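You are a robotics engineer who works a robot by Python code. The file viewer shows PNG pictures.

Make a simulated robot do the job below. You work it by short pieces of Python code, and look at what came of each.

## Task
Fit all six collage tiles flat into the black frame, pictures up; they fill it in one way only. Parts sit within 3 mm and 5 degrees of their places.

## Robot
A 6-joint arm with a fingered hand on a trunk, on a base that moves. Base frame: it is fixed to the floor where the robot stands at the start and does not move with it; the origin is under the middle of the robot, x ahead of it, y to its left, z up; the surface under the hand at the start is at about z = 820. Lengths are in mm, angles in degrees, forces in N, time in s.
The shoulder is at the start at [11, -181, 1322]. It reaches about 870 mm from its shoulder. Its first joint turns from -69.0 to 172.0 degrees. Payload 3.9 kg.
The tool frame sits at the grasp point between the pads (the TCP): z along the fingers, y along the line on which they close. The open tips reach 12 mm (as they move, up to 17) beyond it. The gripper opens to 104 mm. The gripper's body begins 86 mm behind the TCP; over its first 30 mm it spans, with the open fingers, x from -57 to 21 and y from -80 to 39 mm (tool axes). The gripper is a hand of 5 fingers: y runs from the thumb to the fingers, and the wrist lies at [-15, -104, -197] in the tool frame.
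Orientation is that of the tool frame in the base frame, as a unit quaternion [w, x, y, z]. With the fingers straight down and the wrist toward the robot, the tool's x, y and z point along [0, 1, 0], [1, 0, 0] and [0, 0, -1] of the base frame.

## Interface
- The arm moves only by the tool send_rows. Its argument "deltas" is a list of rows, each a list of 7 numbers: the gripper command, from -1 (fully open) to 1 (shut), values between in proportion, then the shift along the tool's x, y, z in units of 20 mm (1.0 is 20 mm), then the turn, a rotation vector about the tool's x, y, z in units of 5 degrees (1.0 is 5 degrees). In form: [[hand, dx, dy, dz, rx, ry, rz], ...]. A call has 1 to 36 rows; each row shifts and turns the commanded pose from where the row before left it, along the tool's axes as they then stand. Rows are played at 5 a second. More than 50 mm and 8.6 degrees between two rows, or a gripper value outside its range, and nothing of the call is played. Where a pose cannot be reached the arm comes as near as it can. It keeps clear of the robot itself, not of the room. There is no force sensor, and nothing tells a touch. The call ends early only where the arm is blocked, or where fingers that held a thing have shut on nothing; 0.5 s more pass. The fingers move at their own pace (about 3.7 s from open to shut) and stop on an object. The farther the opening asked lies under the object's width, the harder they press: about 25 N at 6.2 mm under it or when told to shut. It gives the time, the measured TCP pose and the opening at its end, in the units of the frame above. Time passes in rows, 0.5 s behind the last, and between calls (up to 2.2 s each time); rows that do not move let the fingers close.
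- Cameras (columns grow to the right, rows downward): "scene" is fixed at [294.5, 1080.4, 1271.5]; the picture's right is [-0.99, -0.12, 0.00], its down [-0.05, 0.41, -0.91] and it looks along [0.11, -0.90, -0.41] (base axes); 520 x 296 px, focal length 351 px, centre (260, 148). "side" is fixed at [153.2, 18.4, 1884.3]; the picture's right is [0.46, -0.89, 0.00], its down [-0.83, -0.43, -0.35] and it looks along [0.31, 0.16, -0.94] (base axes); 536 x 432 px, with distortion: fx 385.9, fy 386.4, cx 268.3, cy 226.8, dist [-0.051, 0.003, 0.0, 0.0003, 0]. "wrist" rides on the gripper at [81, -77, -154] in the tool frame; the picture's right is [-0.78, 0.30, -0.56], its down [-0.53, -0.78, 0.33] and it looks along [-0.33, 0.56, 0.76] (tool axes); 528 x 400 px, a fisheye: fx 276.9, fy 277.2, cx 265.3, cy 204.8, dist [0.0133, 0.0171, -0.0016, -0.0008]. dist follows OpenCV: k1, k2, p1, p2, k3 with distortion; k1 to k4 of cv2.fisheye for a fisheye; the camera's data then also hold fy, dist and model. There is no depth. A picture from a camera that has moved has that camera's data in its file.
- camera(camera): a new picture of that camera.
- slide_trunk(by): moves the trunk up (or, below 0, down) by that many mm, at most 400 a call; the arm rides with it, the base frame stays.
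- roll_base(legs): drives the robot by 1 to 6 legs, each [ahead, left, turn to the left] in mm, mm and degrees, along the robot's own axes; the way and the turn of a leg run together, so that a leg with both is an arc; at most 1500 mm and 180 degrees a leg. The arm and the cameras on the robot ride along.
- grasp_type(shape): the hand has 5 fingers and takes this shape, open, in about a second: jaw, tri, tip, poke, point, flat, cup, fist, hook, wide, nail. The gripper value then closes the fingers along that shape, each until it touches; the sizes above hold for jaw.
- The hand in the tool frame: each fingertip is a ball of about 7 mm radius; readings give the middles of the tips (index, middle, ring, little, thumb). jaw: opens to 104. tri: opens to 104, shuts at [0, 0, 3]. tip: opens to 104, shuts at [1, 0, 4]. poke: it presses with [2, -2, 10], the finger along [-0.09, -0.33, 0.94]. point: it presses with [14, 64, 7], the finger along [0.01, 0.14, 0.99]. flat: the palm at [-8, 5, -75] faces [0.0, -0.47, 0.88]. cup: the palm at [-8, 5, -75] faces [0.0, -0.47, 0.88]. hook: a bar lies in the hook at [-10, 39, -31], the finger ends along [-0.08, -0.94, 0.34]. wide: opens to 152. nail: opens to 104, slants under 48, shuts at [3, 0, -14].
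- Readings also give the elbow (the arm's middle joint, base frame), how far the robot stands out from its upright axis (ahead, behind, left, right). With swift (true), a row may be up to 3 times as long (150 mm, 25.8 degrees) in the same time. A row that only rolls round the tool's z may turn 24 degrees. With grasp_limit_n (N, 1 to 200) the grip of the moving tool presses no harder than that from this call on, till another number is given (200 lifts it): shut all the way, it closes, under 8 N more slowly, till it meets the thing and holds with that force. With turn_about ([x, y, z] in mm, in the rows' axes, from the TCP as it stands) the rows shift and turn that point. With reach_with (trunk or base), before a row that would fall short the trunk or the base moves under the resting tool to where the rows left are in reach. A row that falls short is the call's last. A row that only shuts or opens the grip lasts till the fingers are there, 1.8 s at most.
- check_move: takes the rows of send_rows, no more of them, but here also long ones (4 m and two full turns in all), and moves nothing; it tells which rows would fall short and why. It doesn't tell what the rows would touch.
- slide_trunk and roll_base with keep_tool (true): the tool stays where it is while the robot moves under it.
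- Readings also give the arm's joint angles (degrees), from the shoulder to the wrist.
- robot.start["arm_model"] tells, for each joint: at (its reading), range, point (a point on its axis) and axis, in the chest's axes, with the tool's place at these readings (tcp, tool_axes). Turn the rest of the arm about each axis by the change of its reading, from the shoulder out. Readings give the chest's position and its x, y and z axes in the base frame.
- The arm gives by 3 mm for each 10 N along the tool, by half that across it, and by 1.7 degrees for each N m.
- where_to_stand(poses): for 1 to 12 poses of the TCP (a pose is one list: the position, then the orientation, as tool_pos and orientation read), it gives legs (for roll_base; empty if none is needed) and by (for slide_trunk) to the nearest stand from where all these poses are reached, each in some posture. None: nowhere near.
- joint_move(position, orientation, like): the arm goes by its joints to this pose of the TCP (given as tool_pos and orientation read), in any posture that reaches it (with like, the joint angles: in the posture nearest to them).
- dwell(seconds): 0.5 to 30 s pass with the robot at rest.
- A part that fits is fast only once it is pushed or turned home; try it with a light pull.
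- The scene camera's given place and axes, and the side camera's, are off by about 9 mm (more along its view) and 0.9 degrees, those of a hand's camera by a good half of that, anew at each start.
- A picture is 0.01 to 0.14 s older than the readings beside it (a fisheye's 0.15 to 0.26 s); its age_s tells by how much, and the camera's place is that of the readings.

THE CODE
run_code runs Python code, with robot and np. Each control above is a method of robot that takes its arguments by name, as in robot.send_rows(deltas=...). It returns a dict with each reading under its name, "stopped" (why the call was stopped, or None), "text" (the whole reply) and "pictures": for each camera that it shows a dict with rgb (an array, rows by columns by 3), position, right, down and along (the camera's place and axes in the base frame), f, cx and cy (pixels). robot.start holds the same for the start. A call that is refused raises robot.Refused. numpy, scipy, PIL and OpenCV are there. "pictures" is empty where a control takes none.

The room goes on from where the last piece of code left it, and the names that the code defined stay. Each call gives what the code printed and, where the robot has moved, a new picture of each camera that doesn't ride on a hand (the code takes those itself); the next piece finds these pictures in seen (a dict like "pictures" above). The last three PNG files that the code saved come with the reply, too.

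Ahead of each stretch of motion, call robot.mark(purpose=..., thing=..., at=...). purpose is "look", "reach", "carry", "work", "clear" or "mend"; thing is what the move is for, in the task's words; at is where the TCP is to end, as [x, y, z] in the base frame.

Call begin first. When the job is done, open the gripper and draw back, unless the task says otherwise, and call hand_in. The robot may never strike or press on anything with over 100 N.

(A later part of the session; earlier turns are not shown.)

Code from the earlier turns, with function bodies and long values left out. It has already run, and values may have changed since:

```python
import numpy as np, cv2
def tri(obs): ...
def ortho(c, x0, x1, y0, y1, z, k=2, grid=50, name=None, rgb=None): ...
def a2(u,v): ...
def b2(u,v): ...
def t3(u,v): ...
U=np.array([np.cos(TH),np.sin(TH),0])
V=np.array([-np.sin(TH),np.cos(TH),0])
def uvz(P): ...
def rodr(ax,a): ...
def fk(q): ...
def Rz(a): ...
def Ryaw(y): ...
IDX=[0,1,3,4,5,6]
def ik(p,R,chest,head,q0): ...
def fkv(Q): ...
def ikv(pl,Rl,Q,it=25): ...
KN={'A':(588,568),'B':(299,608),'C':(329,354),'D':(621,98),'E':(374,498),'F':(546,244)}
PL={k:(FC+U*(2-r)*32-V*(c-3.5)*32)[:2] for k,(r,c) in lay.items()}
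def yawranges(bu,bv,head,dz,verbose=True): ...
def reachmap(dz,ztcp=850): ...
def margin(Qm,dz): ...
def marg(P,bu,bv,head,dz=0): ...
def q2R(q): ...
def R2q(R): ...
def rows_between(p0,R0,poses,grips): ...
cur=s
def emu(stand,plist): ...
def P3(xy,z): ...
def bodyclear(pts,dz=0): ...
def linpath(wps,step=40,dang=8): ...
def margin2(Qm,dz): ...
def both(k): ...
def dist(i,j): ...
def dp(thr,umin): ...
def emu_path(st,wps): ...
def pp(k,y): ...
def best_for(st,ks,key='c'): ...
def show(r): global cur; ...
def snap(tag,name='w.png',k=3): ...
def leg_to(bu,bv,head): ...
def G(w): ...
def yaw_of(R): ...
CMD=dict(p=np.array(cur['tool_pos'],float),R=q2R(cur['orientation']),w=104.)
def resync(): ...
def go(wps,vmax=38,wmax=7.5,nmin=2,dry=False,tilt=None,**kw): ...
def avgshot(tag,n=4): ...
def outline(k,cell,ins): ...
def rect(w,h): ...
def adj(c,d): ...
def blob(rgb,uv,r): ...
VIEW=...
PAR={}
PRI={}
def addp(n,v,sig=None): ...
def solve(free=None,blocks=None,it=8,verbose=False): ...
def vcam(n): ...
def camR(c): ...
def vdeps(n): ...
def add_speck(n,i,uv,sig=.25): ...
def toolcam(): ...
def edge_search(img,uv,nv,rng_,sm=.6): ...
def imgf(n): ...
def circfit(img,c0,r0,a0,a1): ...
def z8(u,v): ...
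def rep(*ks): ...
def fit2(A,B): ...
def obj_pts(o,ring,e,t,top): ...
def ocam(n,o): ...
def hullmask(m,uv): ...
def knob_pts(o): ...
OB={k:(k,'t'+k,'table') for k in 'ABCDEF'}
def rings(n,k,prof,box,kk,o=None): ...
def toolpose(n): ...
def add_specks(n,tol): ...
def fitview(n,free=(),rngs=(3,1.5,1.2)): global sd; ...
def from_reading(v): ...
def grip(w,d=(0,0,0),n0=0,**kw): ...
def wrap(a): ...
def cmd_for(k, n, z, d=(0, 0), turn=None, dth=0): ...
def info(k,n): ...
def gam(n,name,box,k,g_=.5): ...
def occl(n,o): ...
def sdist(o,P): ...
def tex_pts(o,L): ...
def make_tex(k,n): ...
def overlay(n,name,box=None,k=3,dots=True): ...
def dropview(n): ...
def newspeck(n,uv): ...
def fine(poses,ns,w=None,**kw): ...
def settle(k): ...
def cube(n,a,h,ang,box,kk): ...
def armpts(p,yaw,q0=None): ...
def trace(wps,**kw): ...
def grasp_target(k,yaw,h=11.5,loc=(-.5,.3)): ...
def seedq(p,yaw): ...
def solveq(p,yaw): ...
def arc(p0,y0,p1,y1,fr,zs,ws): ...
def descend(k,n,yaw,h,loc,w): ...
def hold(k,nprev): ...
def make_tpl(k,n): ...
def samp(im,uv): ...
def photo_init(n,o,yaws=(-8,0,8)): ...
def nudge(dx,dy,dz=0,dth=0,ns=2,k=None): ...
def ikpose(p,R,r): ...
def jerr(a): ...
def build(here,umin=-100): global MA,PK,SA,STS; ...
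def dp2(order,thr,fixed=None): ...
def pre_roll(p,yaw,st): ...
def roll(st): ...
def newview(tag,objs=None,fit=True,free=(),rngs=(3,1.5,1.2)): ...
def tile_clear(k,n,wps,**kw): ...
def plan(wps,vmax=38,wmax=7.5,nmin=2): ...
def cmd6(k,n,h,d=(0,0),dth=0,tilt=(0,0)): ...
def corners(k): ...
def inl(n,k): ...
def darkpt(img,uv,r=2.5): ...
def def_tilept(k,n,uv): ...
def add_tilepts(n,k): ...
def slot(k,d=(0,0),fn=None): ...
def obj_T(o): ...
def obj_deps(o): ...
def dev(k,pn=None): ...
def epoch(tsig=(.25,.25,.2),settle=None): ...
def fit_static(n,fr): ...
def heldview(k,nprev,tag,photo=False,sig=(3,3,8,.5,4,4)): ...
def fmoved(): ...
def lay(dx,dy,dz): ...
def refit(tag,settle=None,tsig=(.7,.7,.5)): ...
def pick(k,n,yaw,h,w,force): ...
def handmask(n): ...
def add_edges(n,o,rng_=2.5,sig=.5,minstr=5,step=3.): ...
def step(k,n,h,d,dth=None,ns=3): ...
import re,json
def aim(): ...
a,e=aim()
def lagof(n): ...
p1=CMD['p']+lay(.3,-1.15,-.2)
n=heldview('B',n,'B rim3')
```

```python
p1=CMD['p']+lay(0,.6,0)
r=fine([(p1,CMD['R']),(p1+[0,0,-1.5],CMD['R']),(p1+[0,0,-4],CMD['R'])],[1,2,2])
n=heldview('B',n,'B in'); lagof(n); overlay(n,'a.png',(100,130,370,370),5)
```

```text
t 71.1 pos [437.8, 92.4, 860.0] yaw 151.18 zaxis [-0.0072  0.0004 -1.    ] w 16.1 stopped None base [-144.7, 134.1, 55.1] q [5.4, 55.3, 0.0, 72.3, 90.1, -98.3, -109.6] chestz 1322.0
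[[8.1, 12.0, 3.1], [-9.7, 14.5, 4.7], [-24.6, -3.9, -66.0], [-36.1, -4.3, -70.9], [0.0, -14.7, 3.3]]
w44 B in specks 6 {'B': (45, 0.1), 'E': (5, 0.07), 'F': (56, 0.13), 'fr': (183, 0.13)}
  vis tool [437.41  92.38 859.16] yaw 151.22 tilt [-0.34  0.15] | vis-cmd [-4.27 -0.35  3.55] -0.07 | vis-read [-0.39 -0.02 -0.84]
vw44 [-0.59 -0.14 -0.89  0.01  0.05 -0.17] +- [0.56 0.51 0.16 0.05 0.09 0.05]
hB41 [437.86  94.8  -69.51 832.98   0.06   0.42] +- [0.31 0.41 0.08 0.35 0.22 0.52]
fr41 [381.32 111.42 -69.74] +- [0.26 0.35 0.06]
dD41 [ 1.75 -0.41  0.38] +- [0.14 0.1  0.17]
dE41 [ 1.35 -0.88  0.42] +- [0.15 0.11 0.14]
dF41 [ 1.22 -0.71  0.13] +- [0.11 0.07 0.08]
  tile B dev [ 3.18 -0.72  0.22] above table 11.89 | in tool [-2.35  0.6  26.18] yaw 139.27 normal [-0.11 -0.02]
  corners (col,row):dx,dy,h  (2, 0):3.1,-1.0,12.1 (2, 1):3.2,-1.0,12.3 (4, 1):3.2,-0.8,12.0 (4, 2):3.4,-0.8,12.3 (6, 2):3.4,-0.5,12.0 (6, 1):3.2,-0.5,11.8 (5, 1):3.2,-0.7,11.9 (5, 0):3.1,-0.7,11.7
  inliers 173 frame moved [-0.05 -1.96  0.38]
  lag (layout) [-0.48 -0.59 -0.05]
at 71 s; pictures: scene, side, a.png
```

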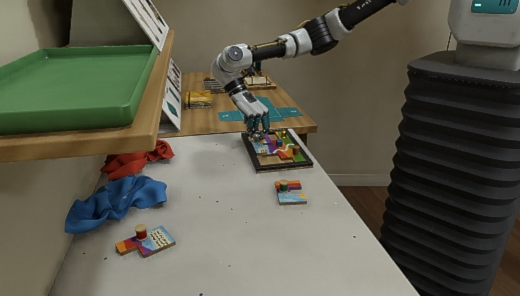

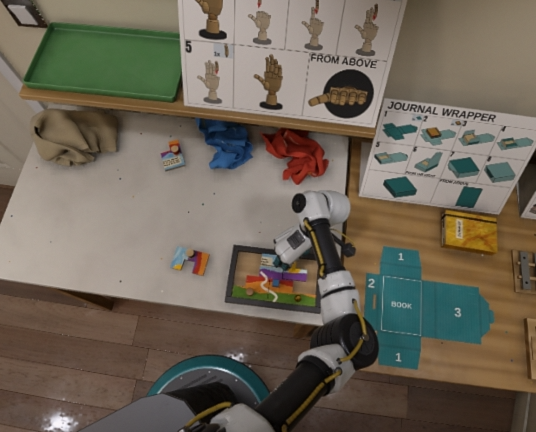

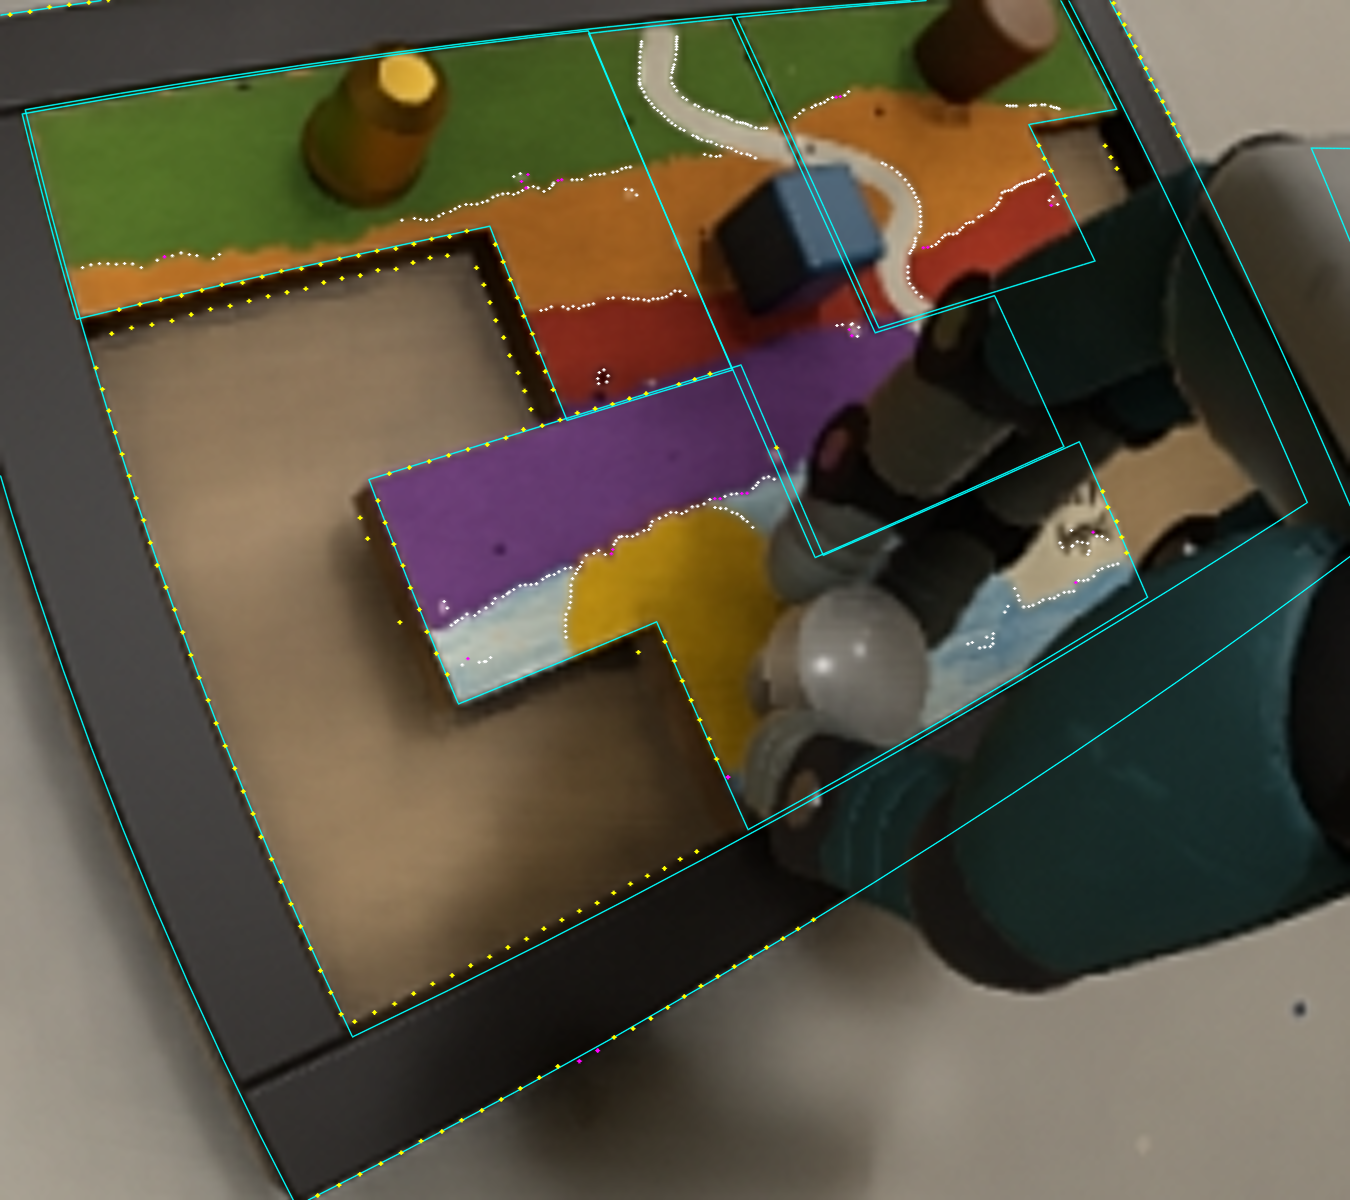

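```python
l=Rz(-PAR[OB['fr'][1]][2])@lagof(n); e=dev('B'); h=PAR[OB['B'][1]][3]-PAR['zt'][0]; p0=CMD['p'].copy(); R1=Rz(-.2)@CMD['R']
def to(x,y,hh): return p0+lay(x-e[0]+l[0],y-e[1]+l[1],hh-h+l[2])
r=fine([(to(2.5,.2,9),R1),(to(-.2,.8,7.6),R1),(to(-.2,.8,6.7),R1)],[2,3,3])
n=heldview('B',n,'B down'); lagof(n); overlay(n,'a.png',(100,130,370,370),5)
```

```text
lag (layout) [-0.48 -0.59 -0.05]
t 72.8 pos [438.1, 95.7, 853.4] yaw 150.67 zaxis [-0.0092  0.0039 -0.9999] w 16.2 stopped None base [-144.7, 134.1, 55.1] q [6.4, 54.1, 0.0, 71.2, 88.8, -98.5, -109.7] chestz 1322.0
[[8.1, 12.0, 3.1], [-7.4, 14.9, 3.2], [-24.6, -3.9, -66.0], [-36.1, -4.3, -70.9], [0.0, -16.7, 3.4]]
w45 B down specks 4 {'B': (75, 0.13), 'C': (11, 0.06), 'E': (6, 0.22), 'F': (56, 0.18), 'fr': (185, 0.11)}
  vis tool [437.56  95.78 853.76] yaw 150.69 tilt [-0.42  0.15] | vis-cmd [-3.66 -0.9   3.39] -0.40 | vis-read [-0.54  0.08  0.36]
vw45 [-0.51 -0.35  0.05  0.15  0.06 -0.06] +- [0.64 0.52 0.16 0.05 0.09 0.07]
hB42 [437.76  98.02 -67.93 827.68   0.79   1.12] +- [0.32 0.39 0.09 0.33 0.23 0.44]
fr42 [381.32 111.49 -69.75] +- [0.28 0.33 0.07]
dD42 [ 1.49 -0.26  0.37] +- [0.14 0.1  0.17]
dE42 [ 1.44 -0.83  0.42] +- [0.15 0.11 0.13]
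dF42 [ 1.23 -0.71  0.08] +- [0.11 0.07 0.08]
  tile B dev [0.16 0.29 1.82] above table 6.58 | in tool [-2.09  0.73 26.08] yaw 141.38 normal [ 0.21 -0.92]
  corners (col,row):dx,dy,h  (2, 0):-0.3,-2.2,8.0 (2, 1):0.7,-2.2,8.4 (4, 1):0.7,-0.2,7.1 (4, 2):1.7,-0.2,7.5 (6, 2):1.7,1.8,6.2 (6, 1):0.7,1.8,5.8 (5, 1):0.7,0.8,6.5 (5, 0):-0.3,0.8,6.1
  inliers 185 frame moved [-0.11 -1.93  0.37]
  lag (layout) [ 0.52 -0.03  0.12]
at 73 s; pictures: scene, side, a.png
```

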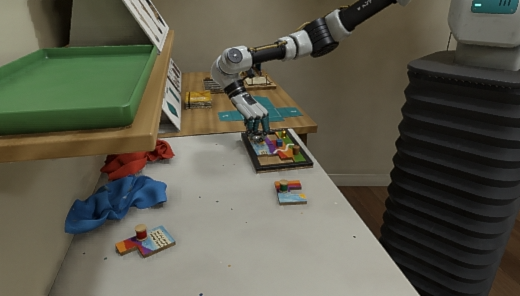

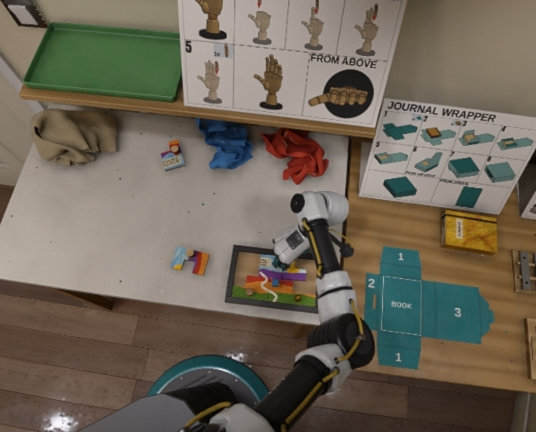

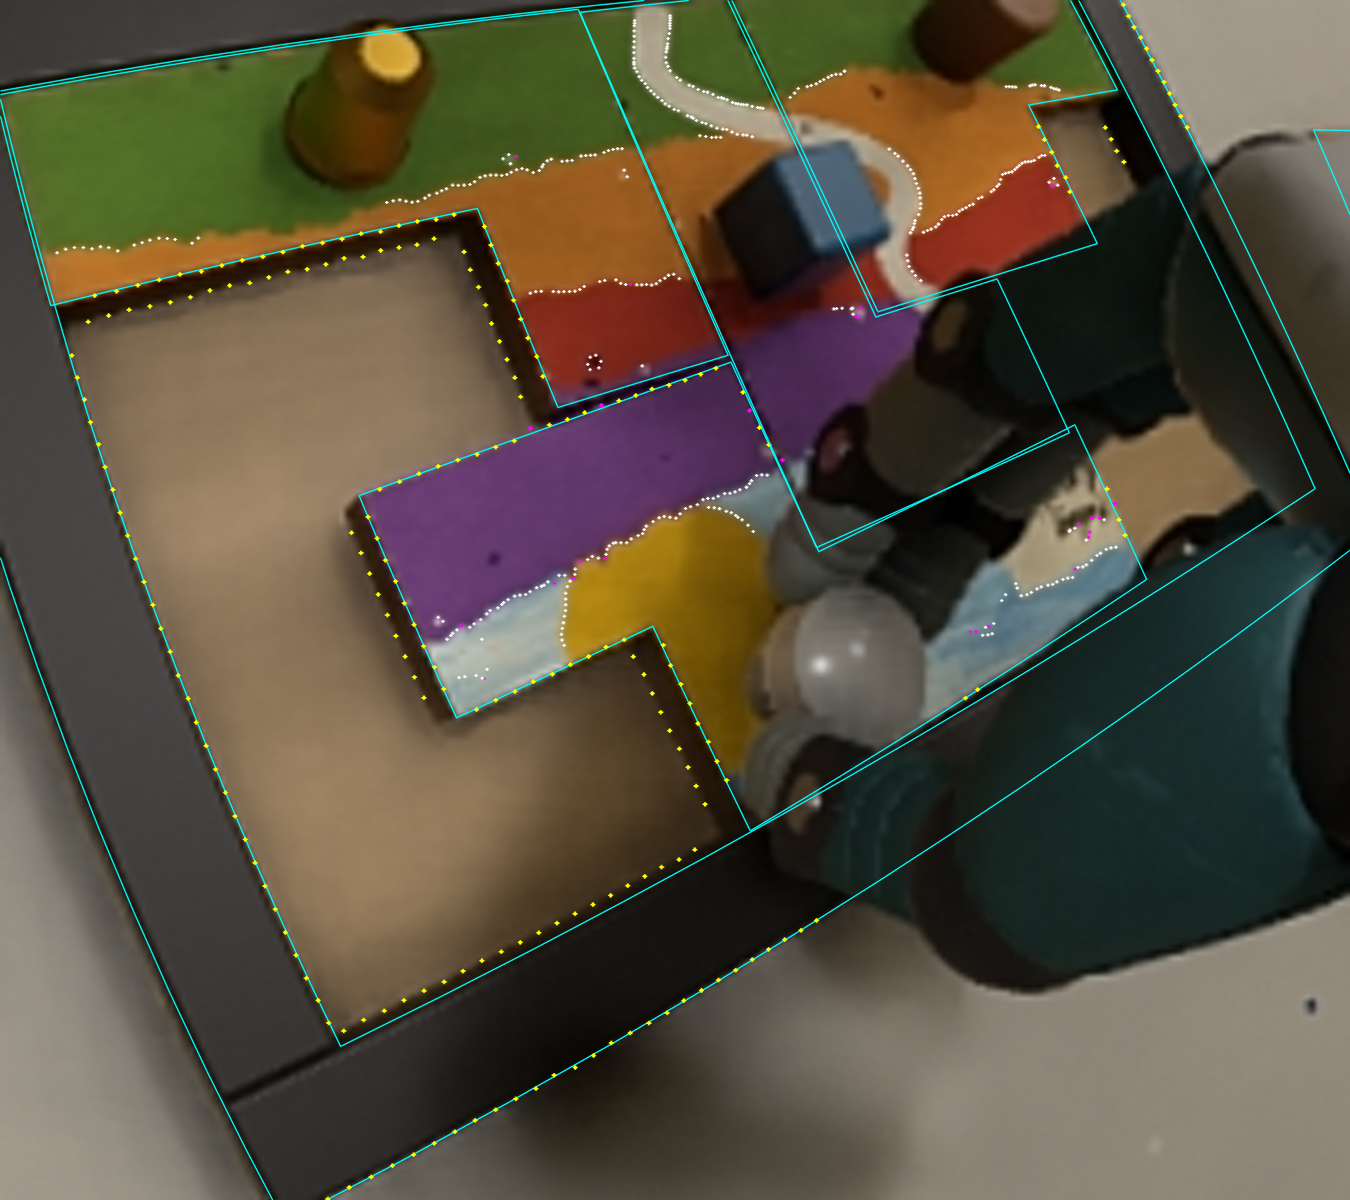

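```python
for k in 'DEF': PRI[OB[k][1]][1][:]=1.5
fitview(n,[OB[k][1] for k in 'BDEF']+[OB['fr'][1]],(2,1.5,1.2)); info('B',n); corners('B'); gam(n,'a.png',(100,130,370,370),5,.7)
```

```text
w45 B down specks 4 {'B': (75, 0.14), 'C': (11, 0.07), 'E': (6, 0.2), 'F': (56, 0.17), 'fr': (185, 0.11)}
  vis tool [437.6   95.84 853.73] yaw 150.69 tilt [-0.44  0.14] | vis-cmd [-3.62 -0.84  3.37] -0.39 | vis-read [-0.5   0.14  0.33]
vw45 [-0.4  -0.26  0.04  0.14  0.07 -0.05] +- [0.67 0.55 0.17 0.05 0.1  0.07]
hB42 [437.79  98.08 -67.92 827.65   0.78   1.14] +- [0.33 0.41 0.1  0.33 0.23 0.45]
dD42 [ 1.01 -0.12  1.03] +- [0.26 0.12 0.4 ]
dE42 [ 1.5  -0.8   0.49] +- [0.23 0.13 0.21]
dF42 [ 1.2  -0.7   0.06] +- [0.13 0.08 0.09]
fr42 [381.33 111.51 -69.73] +- [0.28 0.34 0.08]
  tile B dev [0.16 0.3  1.81] above table 6.56 | in tool [-2.09  0.73 26.08] yaw 141.39 normal [ 0.21 -0.92]
  corners (col,row):dx,dy,h  (2, 0):-0.3,-2.2,7.9 (2, 1):0.7,-2.2,8.4 (4, 1):0.7,-0.2,7.1 (4, 2):1.7,-0.2,7.5 (6, 2):1.6,1.8,6.2 (6, 1):0.6,1.8,5.8 (5, 1):0.7,0.8,6.5 (5, 0):-0.3,0.8,6.0
at 73 s; pictures: a.png
```

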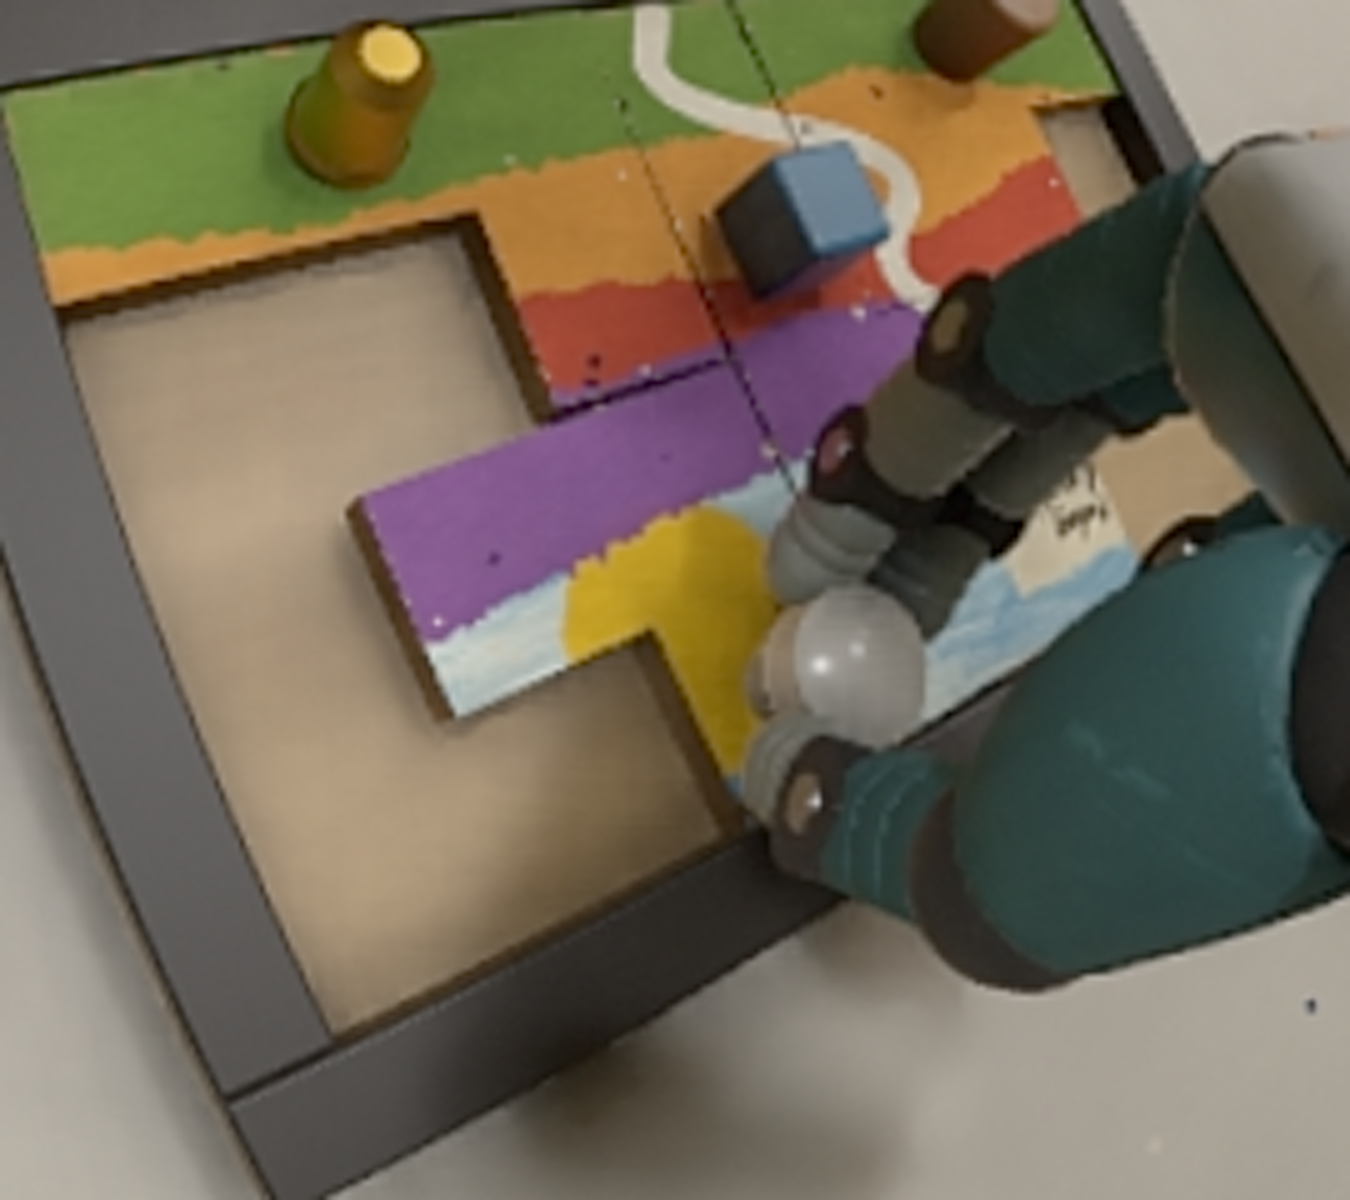

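```python
p1=CMD['p']+lay(0,.2,.4); R1=Rz(-1.7)@CMD['R']
r=fine([(p1,R1),(p1+[0,0,-.3],R1)],[3,1])
n=heldview('B',n,'B square'); lagof(n); gam(n,'a.png',(100,130,370,370),5,.7)
```

```text
t 73.8 pos [436.7, 96.9, 854.0] yaw 149.08 zaxis [-0.0109  0.003  -0.9999] w 16.3 stopped None base [-144.7, 134.1, 55.1] q [5.5, 54.7, 0.0, 71.7, 90.0, -97.1, -108.3] chestz 1322.0
[[8.1, 12.0, 3.1], [-9.1, 14.5, 3.2], [-24.6, -3.9, -66.0], [-36.1, -4.3, -70.9], [0.0, -16.7, 3.4]]
w46 B square specks 4 {'B': (71, 0.1), 'C': (14, 0.12), 'E': (7, 0.22), 'F': (56, 0.15), 'fr': (188, 0.12)}
  vis tool [436.66  96.58 853.66] yaw 149.47 tilt [-0.46  0.22] | vis-cmd [-4.75 -0.17  3.19] 0.08 | vis-read [-0.04 -0.32 -0.34]
vw46 [ 0.25 -0.07 -0.21 -0.03 -0.14  0.35] +- [0.64 0.52 0.16 0.05 0.09 0.07]
hB43 [436.9   98.95 -69.11 827.54   0.66   1.06] +- [0.33 0.39 0.09 0.32 0.23 0.49]
fr43 [381.16 111.41 -69.78] +- [0.28 0.33 0.07]
dD43 [ 1.05 -0.16  1.09] +- [0.13 0.1  0.17]
dE43 [ 1.48 -0.9   0.45] +- [0.15 0.11 0.13]
dF43 [ 1.17 -0.71  0.1 ] +- [0.11 0.07 0.08]
  tile B dev [-1.05 -0.01  0.67] above table 6.45 | in tool [-2.19  0.77 26.12] yaw 141.42 normal [ 0.08 -0.74]
  corners (col,row):dx,dy,h  (2, 0):-1.2,-0.9,7.6 (2, 1):-0.9,-0.9,8.0 (4, 1):-0.9,-0.2,6.9 (4, 2):-0.5,-0.2,7.3 (6, 2):-0.5,0.5,6.2 (6, 1):-0.9,0.5,5.8 (5, 1):-0.9,0.2,6.4 (5, 0):-1.2,0.2,6.0
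  inliers 186 frame moved [-0.08 -2.11  0.34]
  lag (layout) [-0.52 -0.49  0.02]
at 74 s; pictures: scene, side, a.png
```

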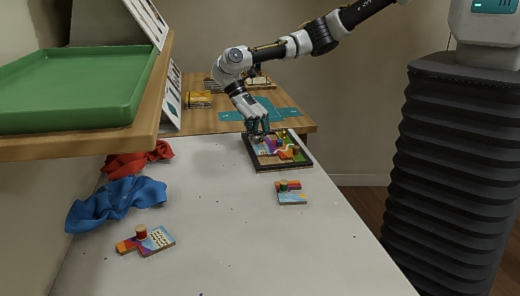

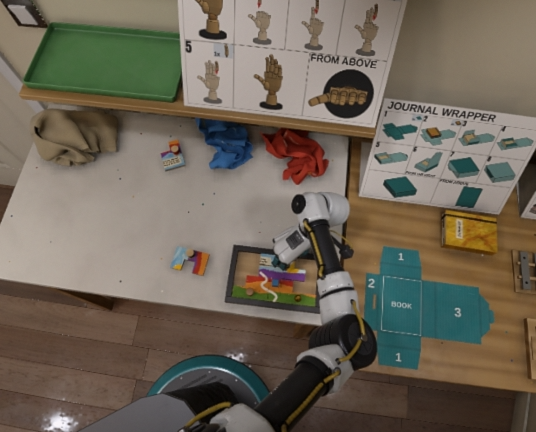

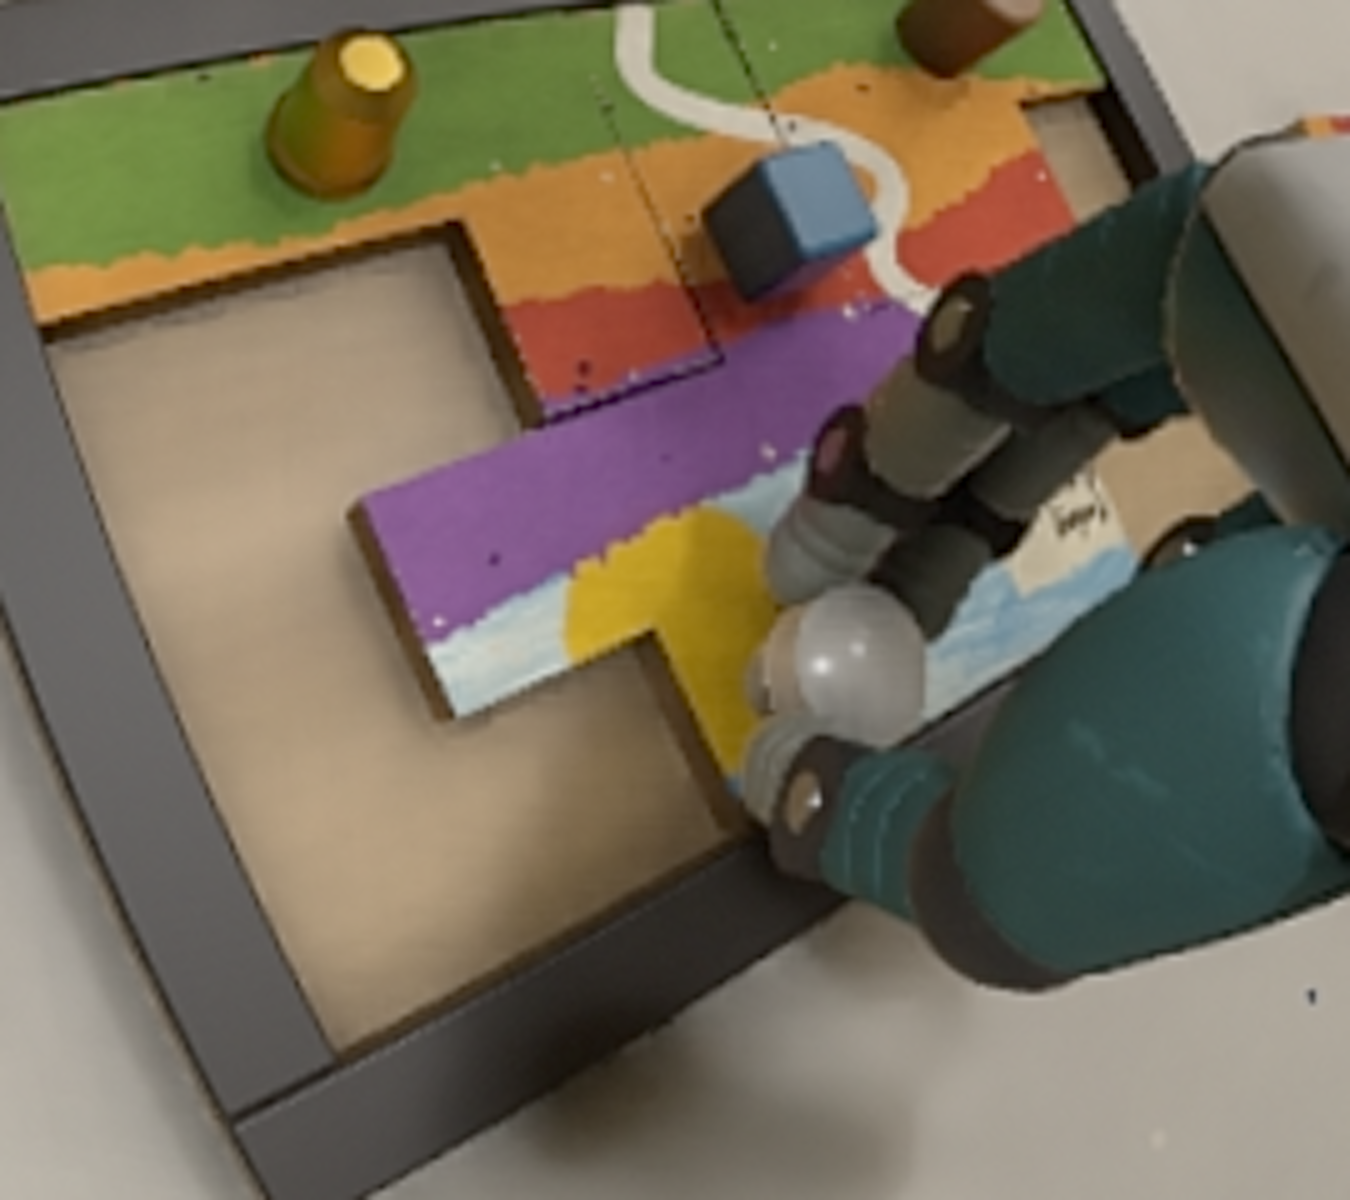

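```python
p1=CMD['p']+lay(.7,.1,0); R1=Rz(-.45)@CMD['R']
r=fine([(p1,R1)],[2])
robot.mark(purpose='clear',thing='sky collage tile with the white knob',at=[float(a) for a in (CMD['p']+[0,0,35]).round()])
r=grip(37)
n=refit('B released','B',tsig=(1,1,1)); gam(n,'a.png',(100,130,370,370),5,.7)
for k in 'AC': PL[k]=slot(k)[0]; KN[k]=tuple(PAR['t'+k][:2])
PP=np.array([list(v)+[848] for v in list(KN.values())+list(PL.values())],float)
```

```text
t 74.5 pos [437.4, 96.2, 853.6] yaw 148.57 zaxis [-0.0091  0.004  -0.9999] w 16.3 stopped None base [-144.7, 134.1, 55.1] q [5.4, 54.9, 0.0, 71.6, 90.3, -96.8, -108.0] chestz 1322.0
[[8.1, 12.0, 3.1], [-9.1, 14.5, 3.2], [-24.6, -3.9, -66.0], [-36.1, -4.3, -70.9], [0.0, -16.7, 3.4]]
t 76.0 pos [437.4, 96.2, 853.7] yaw 148.57 zaxis [-0.0101  0.0058 -0.9999] w 37.6 stopped None base [-144.7, 134.1, 55.1] q [5.3, 54.9, 0.0, 71.6, 90.4, -96.7, -108.0] chestz 1322.0
[[9.4, 24.9, 4.3], [-7.3, 25.3, 4.1], [-24.6, -5.9, -56.4], [-36.8, -7.9, -62.7], [0.8, -27.0, 2.9]]
w47 B released specks 3 {'B': (53, 0.11), 'C': (24, 0.1), 'E': (4, 0.12), 'F': (56, 0.12), 'fr': (178, 0.1)}
  vis tool [437.18  95.55 854.06] yaw 148.48 tilt [-0.52  0.27] | vis-cmd [-4.57 -0.57  3.6 ] -0.46 | vis-read [-0.22 -0.65  0.36]
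vw47 [-0.78 -0.86  0.31  0.07 -0.17 -0.06] +- [0.59 0.45 0.15 0.05 0.08 0.07]
fr44 [381.2  111.28 -69.78] +- [0.29 0.31 0.08]
dB44 [ 0.72  0.4  -0.26] +- [0.09 0.08 0.07]
dD44 [ 0.91 -0.2   1.23] +- [0.24 0.11 0.37]
dE44 [ 1.38 -0.92  0.38] +- [0.23 0.13 0.21]
dF44 [ 1.16 -0.78  0.04] +- [0.13 0.07 0.08]
{'B': array([ 0.72,  0.4 , -0.26]), 'D': array([ 0.91, -0.2 ,  1.23]), 'E': array([ 1.38, -0.92,  0.38]), 'F': array([ 1.16, -0.78,  0.04])} frame moved [ 0.04 -2.12  0.34]
at 76 s; pictures: scene, side, a.png
```

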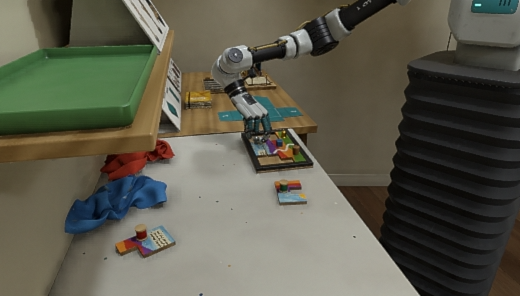

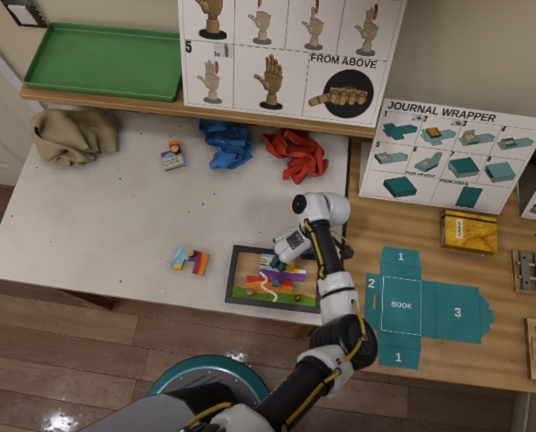

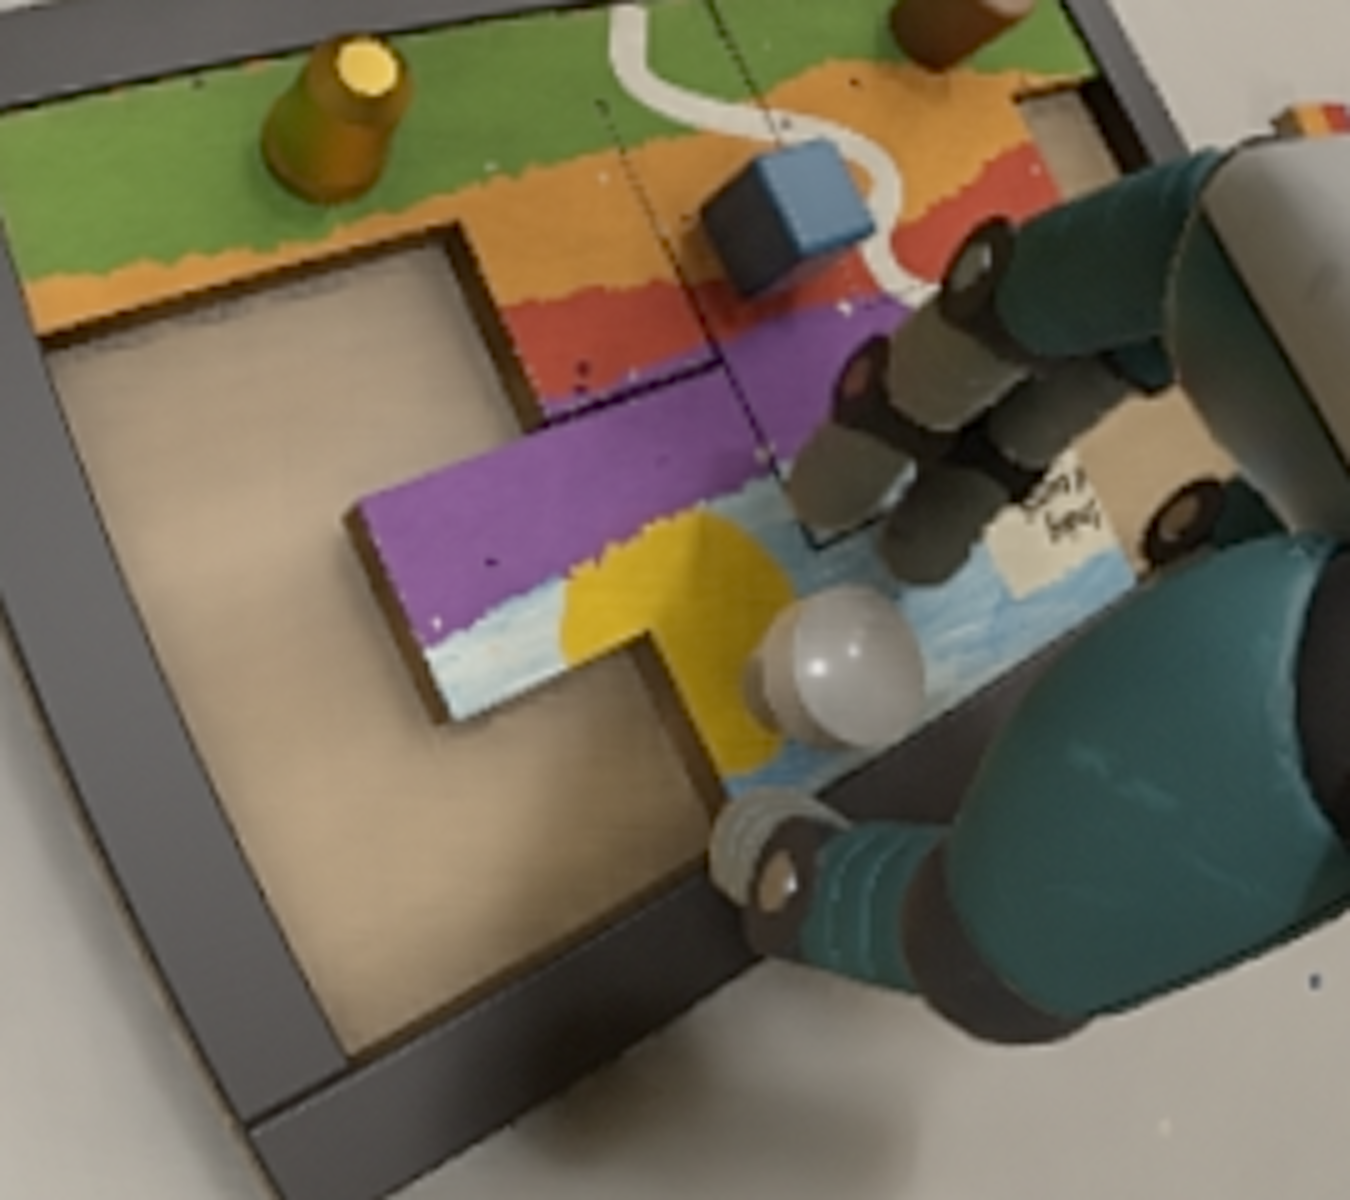

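```python
bx,by,bh=cur['robot x, y, heading']; here=(round(np.array([bx,by,0])@U),round(np.array([bx,by,0])@V),bh); build(here)
for thr in (9,11,13,16):
    for o in ('AC','CA'): c_,sq=dp2(o,thr); print(thr,round(c_),sq)
def q_at(st,p,yaw):
    pl,yl=pre_roll(p,yaw,st); q,e,P=solveq(pl,yl); _,_,pts,axs=fkv(q[None]); X=np.r_[pts[0],[pts[0,4]+218*axs[0,4]]]; X=(X+[-23,-1,1321.5])@Rz(st[2]).T+U*st[0]+V*st[1]
    seg=np.r_[X[4]+(X[7]-X[4])*np.linspace(0,1,8)[:,None],[X[5]]]; sh=np.hypot(np.maximum(666-seg@U,0),np.maximum(1145-seg[:,2],0)).min()
    return '%s e%.1f bc%d shelf%d'%(q[IDX].round(),e,bodyclear(pts)[0],sh)
for st in [(-10,400,55),(-10,425,55),(-10,425,60),(-10,450,55)]:
    for y in (-25,-15,-5):
        print(st,y,q_at(st,P3(KN['A'],847),y),'|',q_at(st,P3(KN['A'],877),y))
for st in [(-40,425,40),(-10,450,35),(-10,500,40),(-40,450,40),(-10,475,38),(-25,475,35)]:
    print(st)
    for y in (-25,-15,-5): print('   A',y,q_at(st,P3(PL['A'],853),y+155),'|',q_at(st,P3(PL['A'],880),y+155))
    for y in (-15,-5,5,15): print('   C',y,q_at(st,P3(KN['C'],847),y),'|',q_at(st,P3(PL['C'],853),y-83),'|',q_at(st,P3(PL['C'],897),y-83))
```

```text
0, 40), '=', 5, 17)]
16 1780 [('C', (-92, 175, 55.1), (-100, 150, 50), 65, 17), ('A', (-10, 200, 70), (-10, 75, 70), 25, 17)]
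(-10, 400, 55) -25 [ 57.  15.   5. -34. -53.  87.] e0.1 bc164 shelf97 | [ 48.  15.  29. -27. -66.  78.] e0.0 bc141 shelf67
(-10, 400, 55) -15 [ 45.  16.  28. -25. -57.  71.] e0.0 bc134 shelf98 | [ 43.  17.  39. -22. -65.  67.] e0.0 bc129 shelf68
(-10, 400, 55) -5 [ 40.  17.  37. -18. -55.  59.] e0.0 bc125 shelf99 | [ 39.  18.  46. -16. -62.  56.] e0.0 bc123 shelf69
(-10, 425, 55) -25 [ 49.  17.  20. -27. -58.  81.] e0.0 bc146 shelf97 | [ 45.  18.  33. -24. -67.  76.] e0.0 bc137 shelf67
(-10, 425, 55) -15 [ 42.  18.  33. -21. -58.  68.] e0.0 bc131 shelf98 | [ 40.  19.  42. -19. -65.  65.] e0.0 bc128 shelf68
(-10, 425, 55) -5 [ 38.  20.  40. -15. -56.  57.] e0.0 bc124 shelf99 | [ 36.  21.  48. -13. -63.  55.] e0.0 bc124 shelf69
(-10, 425, 60) -25 [ 40.  22.  34. -20. -65.  79.] e0.0 bc135 shelf97 | [ 38.  23.  43. -18. -72.  76.] e0.0 bc133 shelf67
(-10, 425, 60) -15 [ 35.  24.  43. -15. -63.  69.] e0.0 bc128 shelf98 | [ 33.  25.  50. -13. -69.  67.] e0.0 bc129 shelf68
(-10, 425, 60) -5 [ 31.  26.  49.  -9. -60.  59.] e0.0 bc126 shelf99 | [ 30.  27.  56.  -7. -66.  57.] e0.0 bc128 shelf69
(-10, 450, 55) -25 [ 45.  19.  26. -24. -60.  78.] e0.0 bc141 shelf97 | [ 42.  20.  37. -21. -68.  74.] e0.0 bc136 shelf67
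(-10, 450, 55) -15 [ 40.  21.  36. -18. -59.  66.] e0.0 bc130 shelf98 | [ 38.  22.  45. -16. -65.  64.] e0.0 bc129 shelf68
(-10, 450, 55) -5 [ 36.  22.  43. -12. -56.  55.] e0.0 bc126 shelf99 | [ 34.  23.  51. -10. -63.  53.] e0.0 bc126 shelf69
(-40, 425, 40)
   A -25 [   0.   57.   76.   93.  -91. -103.] e0.0 bc193 shelf198 | [  -2.   62.   81.   99.  -89. -101.] e0.0 bc206 shelf196
   A -15 [   6.   53.   74.   87. -100. -111.] e0.0 bc185 shelf185 | [   3.   57.   78.   92.  -99. -108.] e0.0 bc196 shelf182
   A -5 [  10.   50.   72.   80. -107. -120.] e0.0 bc177 shelf173 | [   8.   54.   77.   86. -108. -116.] e0.0 bc187 shelf170
   C -15 [ -8.  10. 107. -22. -79.  58.] e0.0 bc43 shelf339 | [ -2.  50.  71.  22. -98. 125.] e0.0 bc177 shelf231 | [  -7.   58.   80.   31. -102.  130.] e0.0 bc197 shelf217
   C -5 [-10.  13. 109. -16. -74.  51.] e0.0 bc56 shelf346 | [ -8.  53.  77.  22. -93. 121.] e0.0 bc183 shelf247 | [-16.  63.  86.  34. -95. 128.] e0.0 bc209 shelf235
   C 5 [-13.  17. 111.  -9. -70.  44.] e0.0 bc72 shelf349 | [-15.  56.  82.  23. -86. 118.] e0.0 bc192 shelf264 | [-26.  70.  91.  38. -85. 128.] e0.0 bc228 shelf253
   C 15 [-15.  21. 113.  -1. -66.  37.] e0.0 bc89 shelf350 | [-23.  60.  86.  25. -78. 116.] e0.0 bc204 shelf282 | [-44.  84.  95.  44. -69. 135.] e4.7 bc260 shelf267
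(-10, 450, 35)
   A -25 [   3.   54.   77.   90.  -95. -105.] e0.0 bc187 shelf196 | [   1.   58.   81.   95.  -94. -102.] e0.0 bc198 shelf193
   A -15 [   8.   50.   74.   83. -104. -113.] e0.0 bc179 shelf182 | [   6.   54.   79.   88. -103. -110.] e0.0 bc188 shelf179
   A -5 [  11.   47.   73.   76. -111. -122.] e0.0 bc171 shelf171 | [  10.   51.   78.   82. -111. -118.] e0.0 bc180 shelf167
   C -15 [-10.   7. 110. -22. -77.  54.] e0.0 bc34 shelf339 | [  1.  47.  71.  17. -97. 120.] e0.0 bc170 shelf230 | [  -3.   54.   80.   25. -102.  124.] e0.0 bc188 shelf217
   C -5 [-12.  11. 112. -15. -72.  46.] e0.0 bc48 shelf345 | [ -5.  50.  76.  18. -92. 116.] e0.0 bc176 shelf247 | [-10.  58.  85.  27. -96. 121.] e0.0 bc198 shelf234
   C 5 [-14.  15. 114.  -8. -69.  39.] e0.0 bc65 shelf349 | [-11.  53.  81.  19. -86. 112.] e0.0 bc184 shelf264 | [-19.  64.  90.  30. -88. 120.] e0.0 bc213 shelf252
   C 15 [-16.  20. 115.   1. -65.  31.] e0.0 bc84 shelf349 | [-18.  56.  85.  20. -78. 110.] e0.0 bc194 shelf281 | [-32.  73.  94.  35. -75. 122.] e0.0 bc237 shelf270
(-10, 500, 40)
   A -25 [  -6.   64.   68.  102.  -89. -115.] e0.0 bc212 shelf188 | [ -11.   70.   73.  110.  -86. -113.] e0.0 bc227 shelf183
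   A -15 [  -1.   60.   66.   94.  -98. -122.] e0.0 bc203 shelf176 | [  -5.   66.   71.  101.  -96. -119.] e0.0 bc216 shelf171
   A -5 [   4.   57.   65.   86. -105. -130.] e0.0 bc195 shelf166 | [  -0.   62.   71.   93. -103. -126.] e0.0 bc208 shelf161
   C -15 [-21.  27. 113. -10. -76.  70.] e0.0 bc110 shelf339 | [-10.  58.  65.  31. -87. 123.] e0.0 bc197 shelf231 | [-22.  70.  76.  46. -87. 131.] e0.0 bc228 shelf217
   C -5 [-25.  32. 115.  -5. -69.  65.] e0.0 bc128 shelf346 | [-19.  62.  72.  33. -80. 121.] e0.0 bc207 shelf247 | [-44.  85.  82.  57. -69. 137.] e1.1 bc260 shelf233
   C 5 [-28.  37. 115.   0. -61.  61.] e0.0 bc147 shelf349 | [-28.  66.  77.  35. -72. 121.] e0.0 bc220 shelf264 | [-39.  78.  85.  48. -70. 129.] e28.2 bc248 shelf247
   C 15 [-32.  43. 115.   6. -53.  56.] e0.0 bc168 shelf350 | [-39.  72.  81.  37. -61. 122.] e0.0 bc237 shelf282 | [-44.  79.  88.  45. -64. 127.] e50.5 bc251 shelf264
(-40, 450, 40)
   A -25 [   2.   58.   71.   94.  -93. -108.] e0.0 bc196 shelf194 | [  -1.   62.   76.   99.  -91. -105.] e0.0 bc208 shelf191
   A -15 [   7.   54.   69.   87. -101. -116.] e0.0 bc188 shelf181 | [   4.   58.   74.   92. -100. -112.] e0.0 bc198 shelf177
   A -5 [  11.   51.   67.   79. -108. -124.] e0.0 bc181 shelf170 | [   9.   55.   72.   85. -108. -120.] e0.0 bc190 shelf166
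   C -15 [-10.  15. 108. -17. -78.  61.] e0.0 bc65 shelf339 | [ -1.  51.  66.  22. -94. 122.] e0.0 bc180 shelf231 | [ -7.  59.  76.  32. -98. 127.] e0.0 bc200 shelf217
   C -5 [-13.  19. 110. -11. -73.  54.] e0.0 bc79 shelf346 | [ -8.  54.  73.  24. -89. 119.] e0.0 bc187 shelf247 | [-16.  64.  82.  35. -91. 126.] e0.0 bc214 shelf235
   C 5 [-15.  23. 112.  -5. -68.  47.] e0.0 bc95 shelf349 | [-15.  57.  78.  25. -82. 116.] e0.0 bc196 shelf264 | [-29.  73.  88.  40. -80. 127.] e0.0 bc234 shelf253
   C 15 [-18.  28. 113.   3. -63.  41.] e0.0 bc111 shelf350 | [-23.  61.  82.  27. -74. 115.] e0.0 bc208 shelf281 | [-38.  78.  91.  41. -71. 127.] e10.7 bc247 shelf267
(-10, 475, 38)
   A -25 [  -3.   60.   73.   97.  -91. -110.] e0.0 bc203 shelf192 | [  -7.   66.   78.  104.  -89. -108.] e0.0 bc216 shelf188
   A -15 [   2.   57.   71.   90.  -99. -117.] e0.0 bc194 shelf179 | [  -1.   62.   76.   96.  -98. -114.] e0.0 bc206 shelf175
   A -5 [   6.   53.   70.   83. -107. -125.] e0.0 bc186 shelf169 | [   4.   58.   75.   89. -106. -121.] e0.0 bc197 shelf164
   C -15 [-15.  17. 112. -16. -77.  62.] e0.0 bc74 shelf339 | [ -5.  54.  69.  25. -92. 123.] e0.0 bc186 shelf230 | [-14.  64.  79.  37. -94. 129.] e0.0 bc211 shelf217
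   C -5 [-18.  21. 114. -10. -71.  55.] e0.0 bc91 shelf346 | [-13.  57.  75.  27. -86. 120.] e0.0 bc195 shelf247 | [-25.  71.  85.  42. -85. 129.] e0.0 bc230 shelf234
   C 5 [-21.  26. 115.  -3. -66.  49.] e0.0 bc108 shelf349 | [-21.  61.  80.  29. -79. 118.] e0.0 bc206 shelf264 | [-42.  83.  89.  48. -70. 134.] e3.2 bc258 shelf249
   C 15 [-24.  31. 116.   4. -60.  43.] e0.0 bc127 shelf349 | [-30.  66.  84.  30. -70. 117.] e0.0 bc220 shelf281 | [-39.  77.  92.  41. -69. 126.] e33.0 bc246 shelf265
(-25, 475, 35)
   A -25 [  10.   52.   67.   85. -100. -111.] e0.0 bc183 shelf190 | [   8.   56.   72.   90. -100. -107.] e0.0 bc193 shelf188
   A -15 [  15.   49.   64.   78. -107. -120.] e0.0 bc177 shelf176 | [  13.   52.   70.   83. -108. -116.] e0.0 bc185 shelf173
   A -5 [  19.   45.   62.   70. -113. -130.] e0.0 bc171 shelf165 | [  17.   49.   68.   76. -115. -125.] e0.0 bc178 shelf161
   C -15 [ -9.  13. 108. -17. -76.  56.] e0.0 bc58 shelf339 | [  9.  46.  60.  13. -92. 114.] e0.0 bc169 shelf230 | [  4.  52.  69.  20. -99. 117.] e0.0 bc183 shelf217
   C -5 [-12.  17. 110. -10. -72.  48.] e0.0 bc73 shelf345 | [  2.  49.  67.  15. -88. 110.] e0.0 bc174 shelf247 | [ -3.  56.  76.  23. -93. 114.] e0.0 bc191 shelf234
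   C 5 [-14.  21. 111.  -3. -67.  41.] e0.0 bc89 shelf349 | [ -5.  52.  72.  17. -82. 107.] e0.0 bc180 shelf264 | [-12.  60.  81.  27. -86. 112.] e0.0 bc203 shelf252
   C 15 [-16.  26. 112.   5. -62.  34.] e0.0 bc105 shelf349 | [-12.  55.  77.  19. -76. 103.] e0.0 bc189 shelf281 | [-21.  67.  86.  30. -77. 111.] e0.0 bc220 shelf270
at 76 s; pictures: none, as the robot has not moved
```

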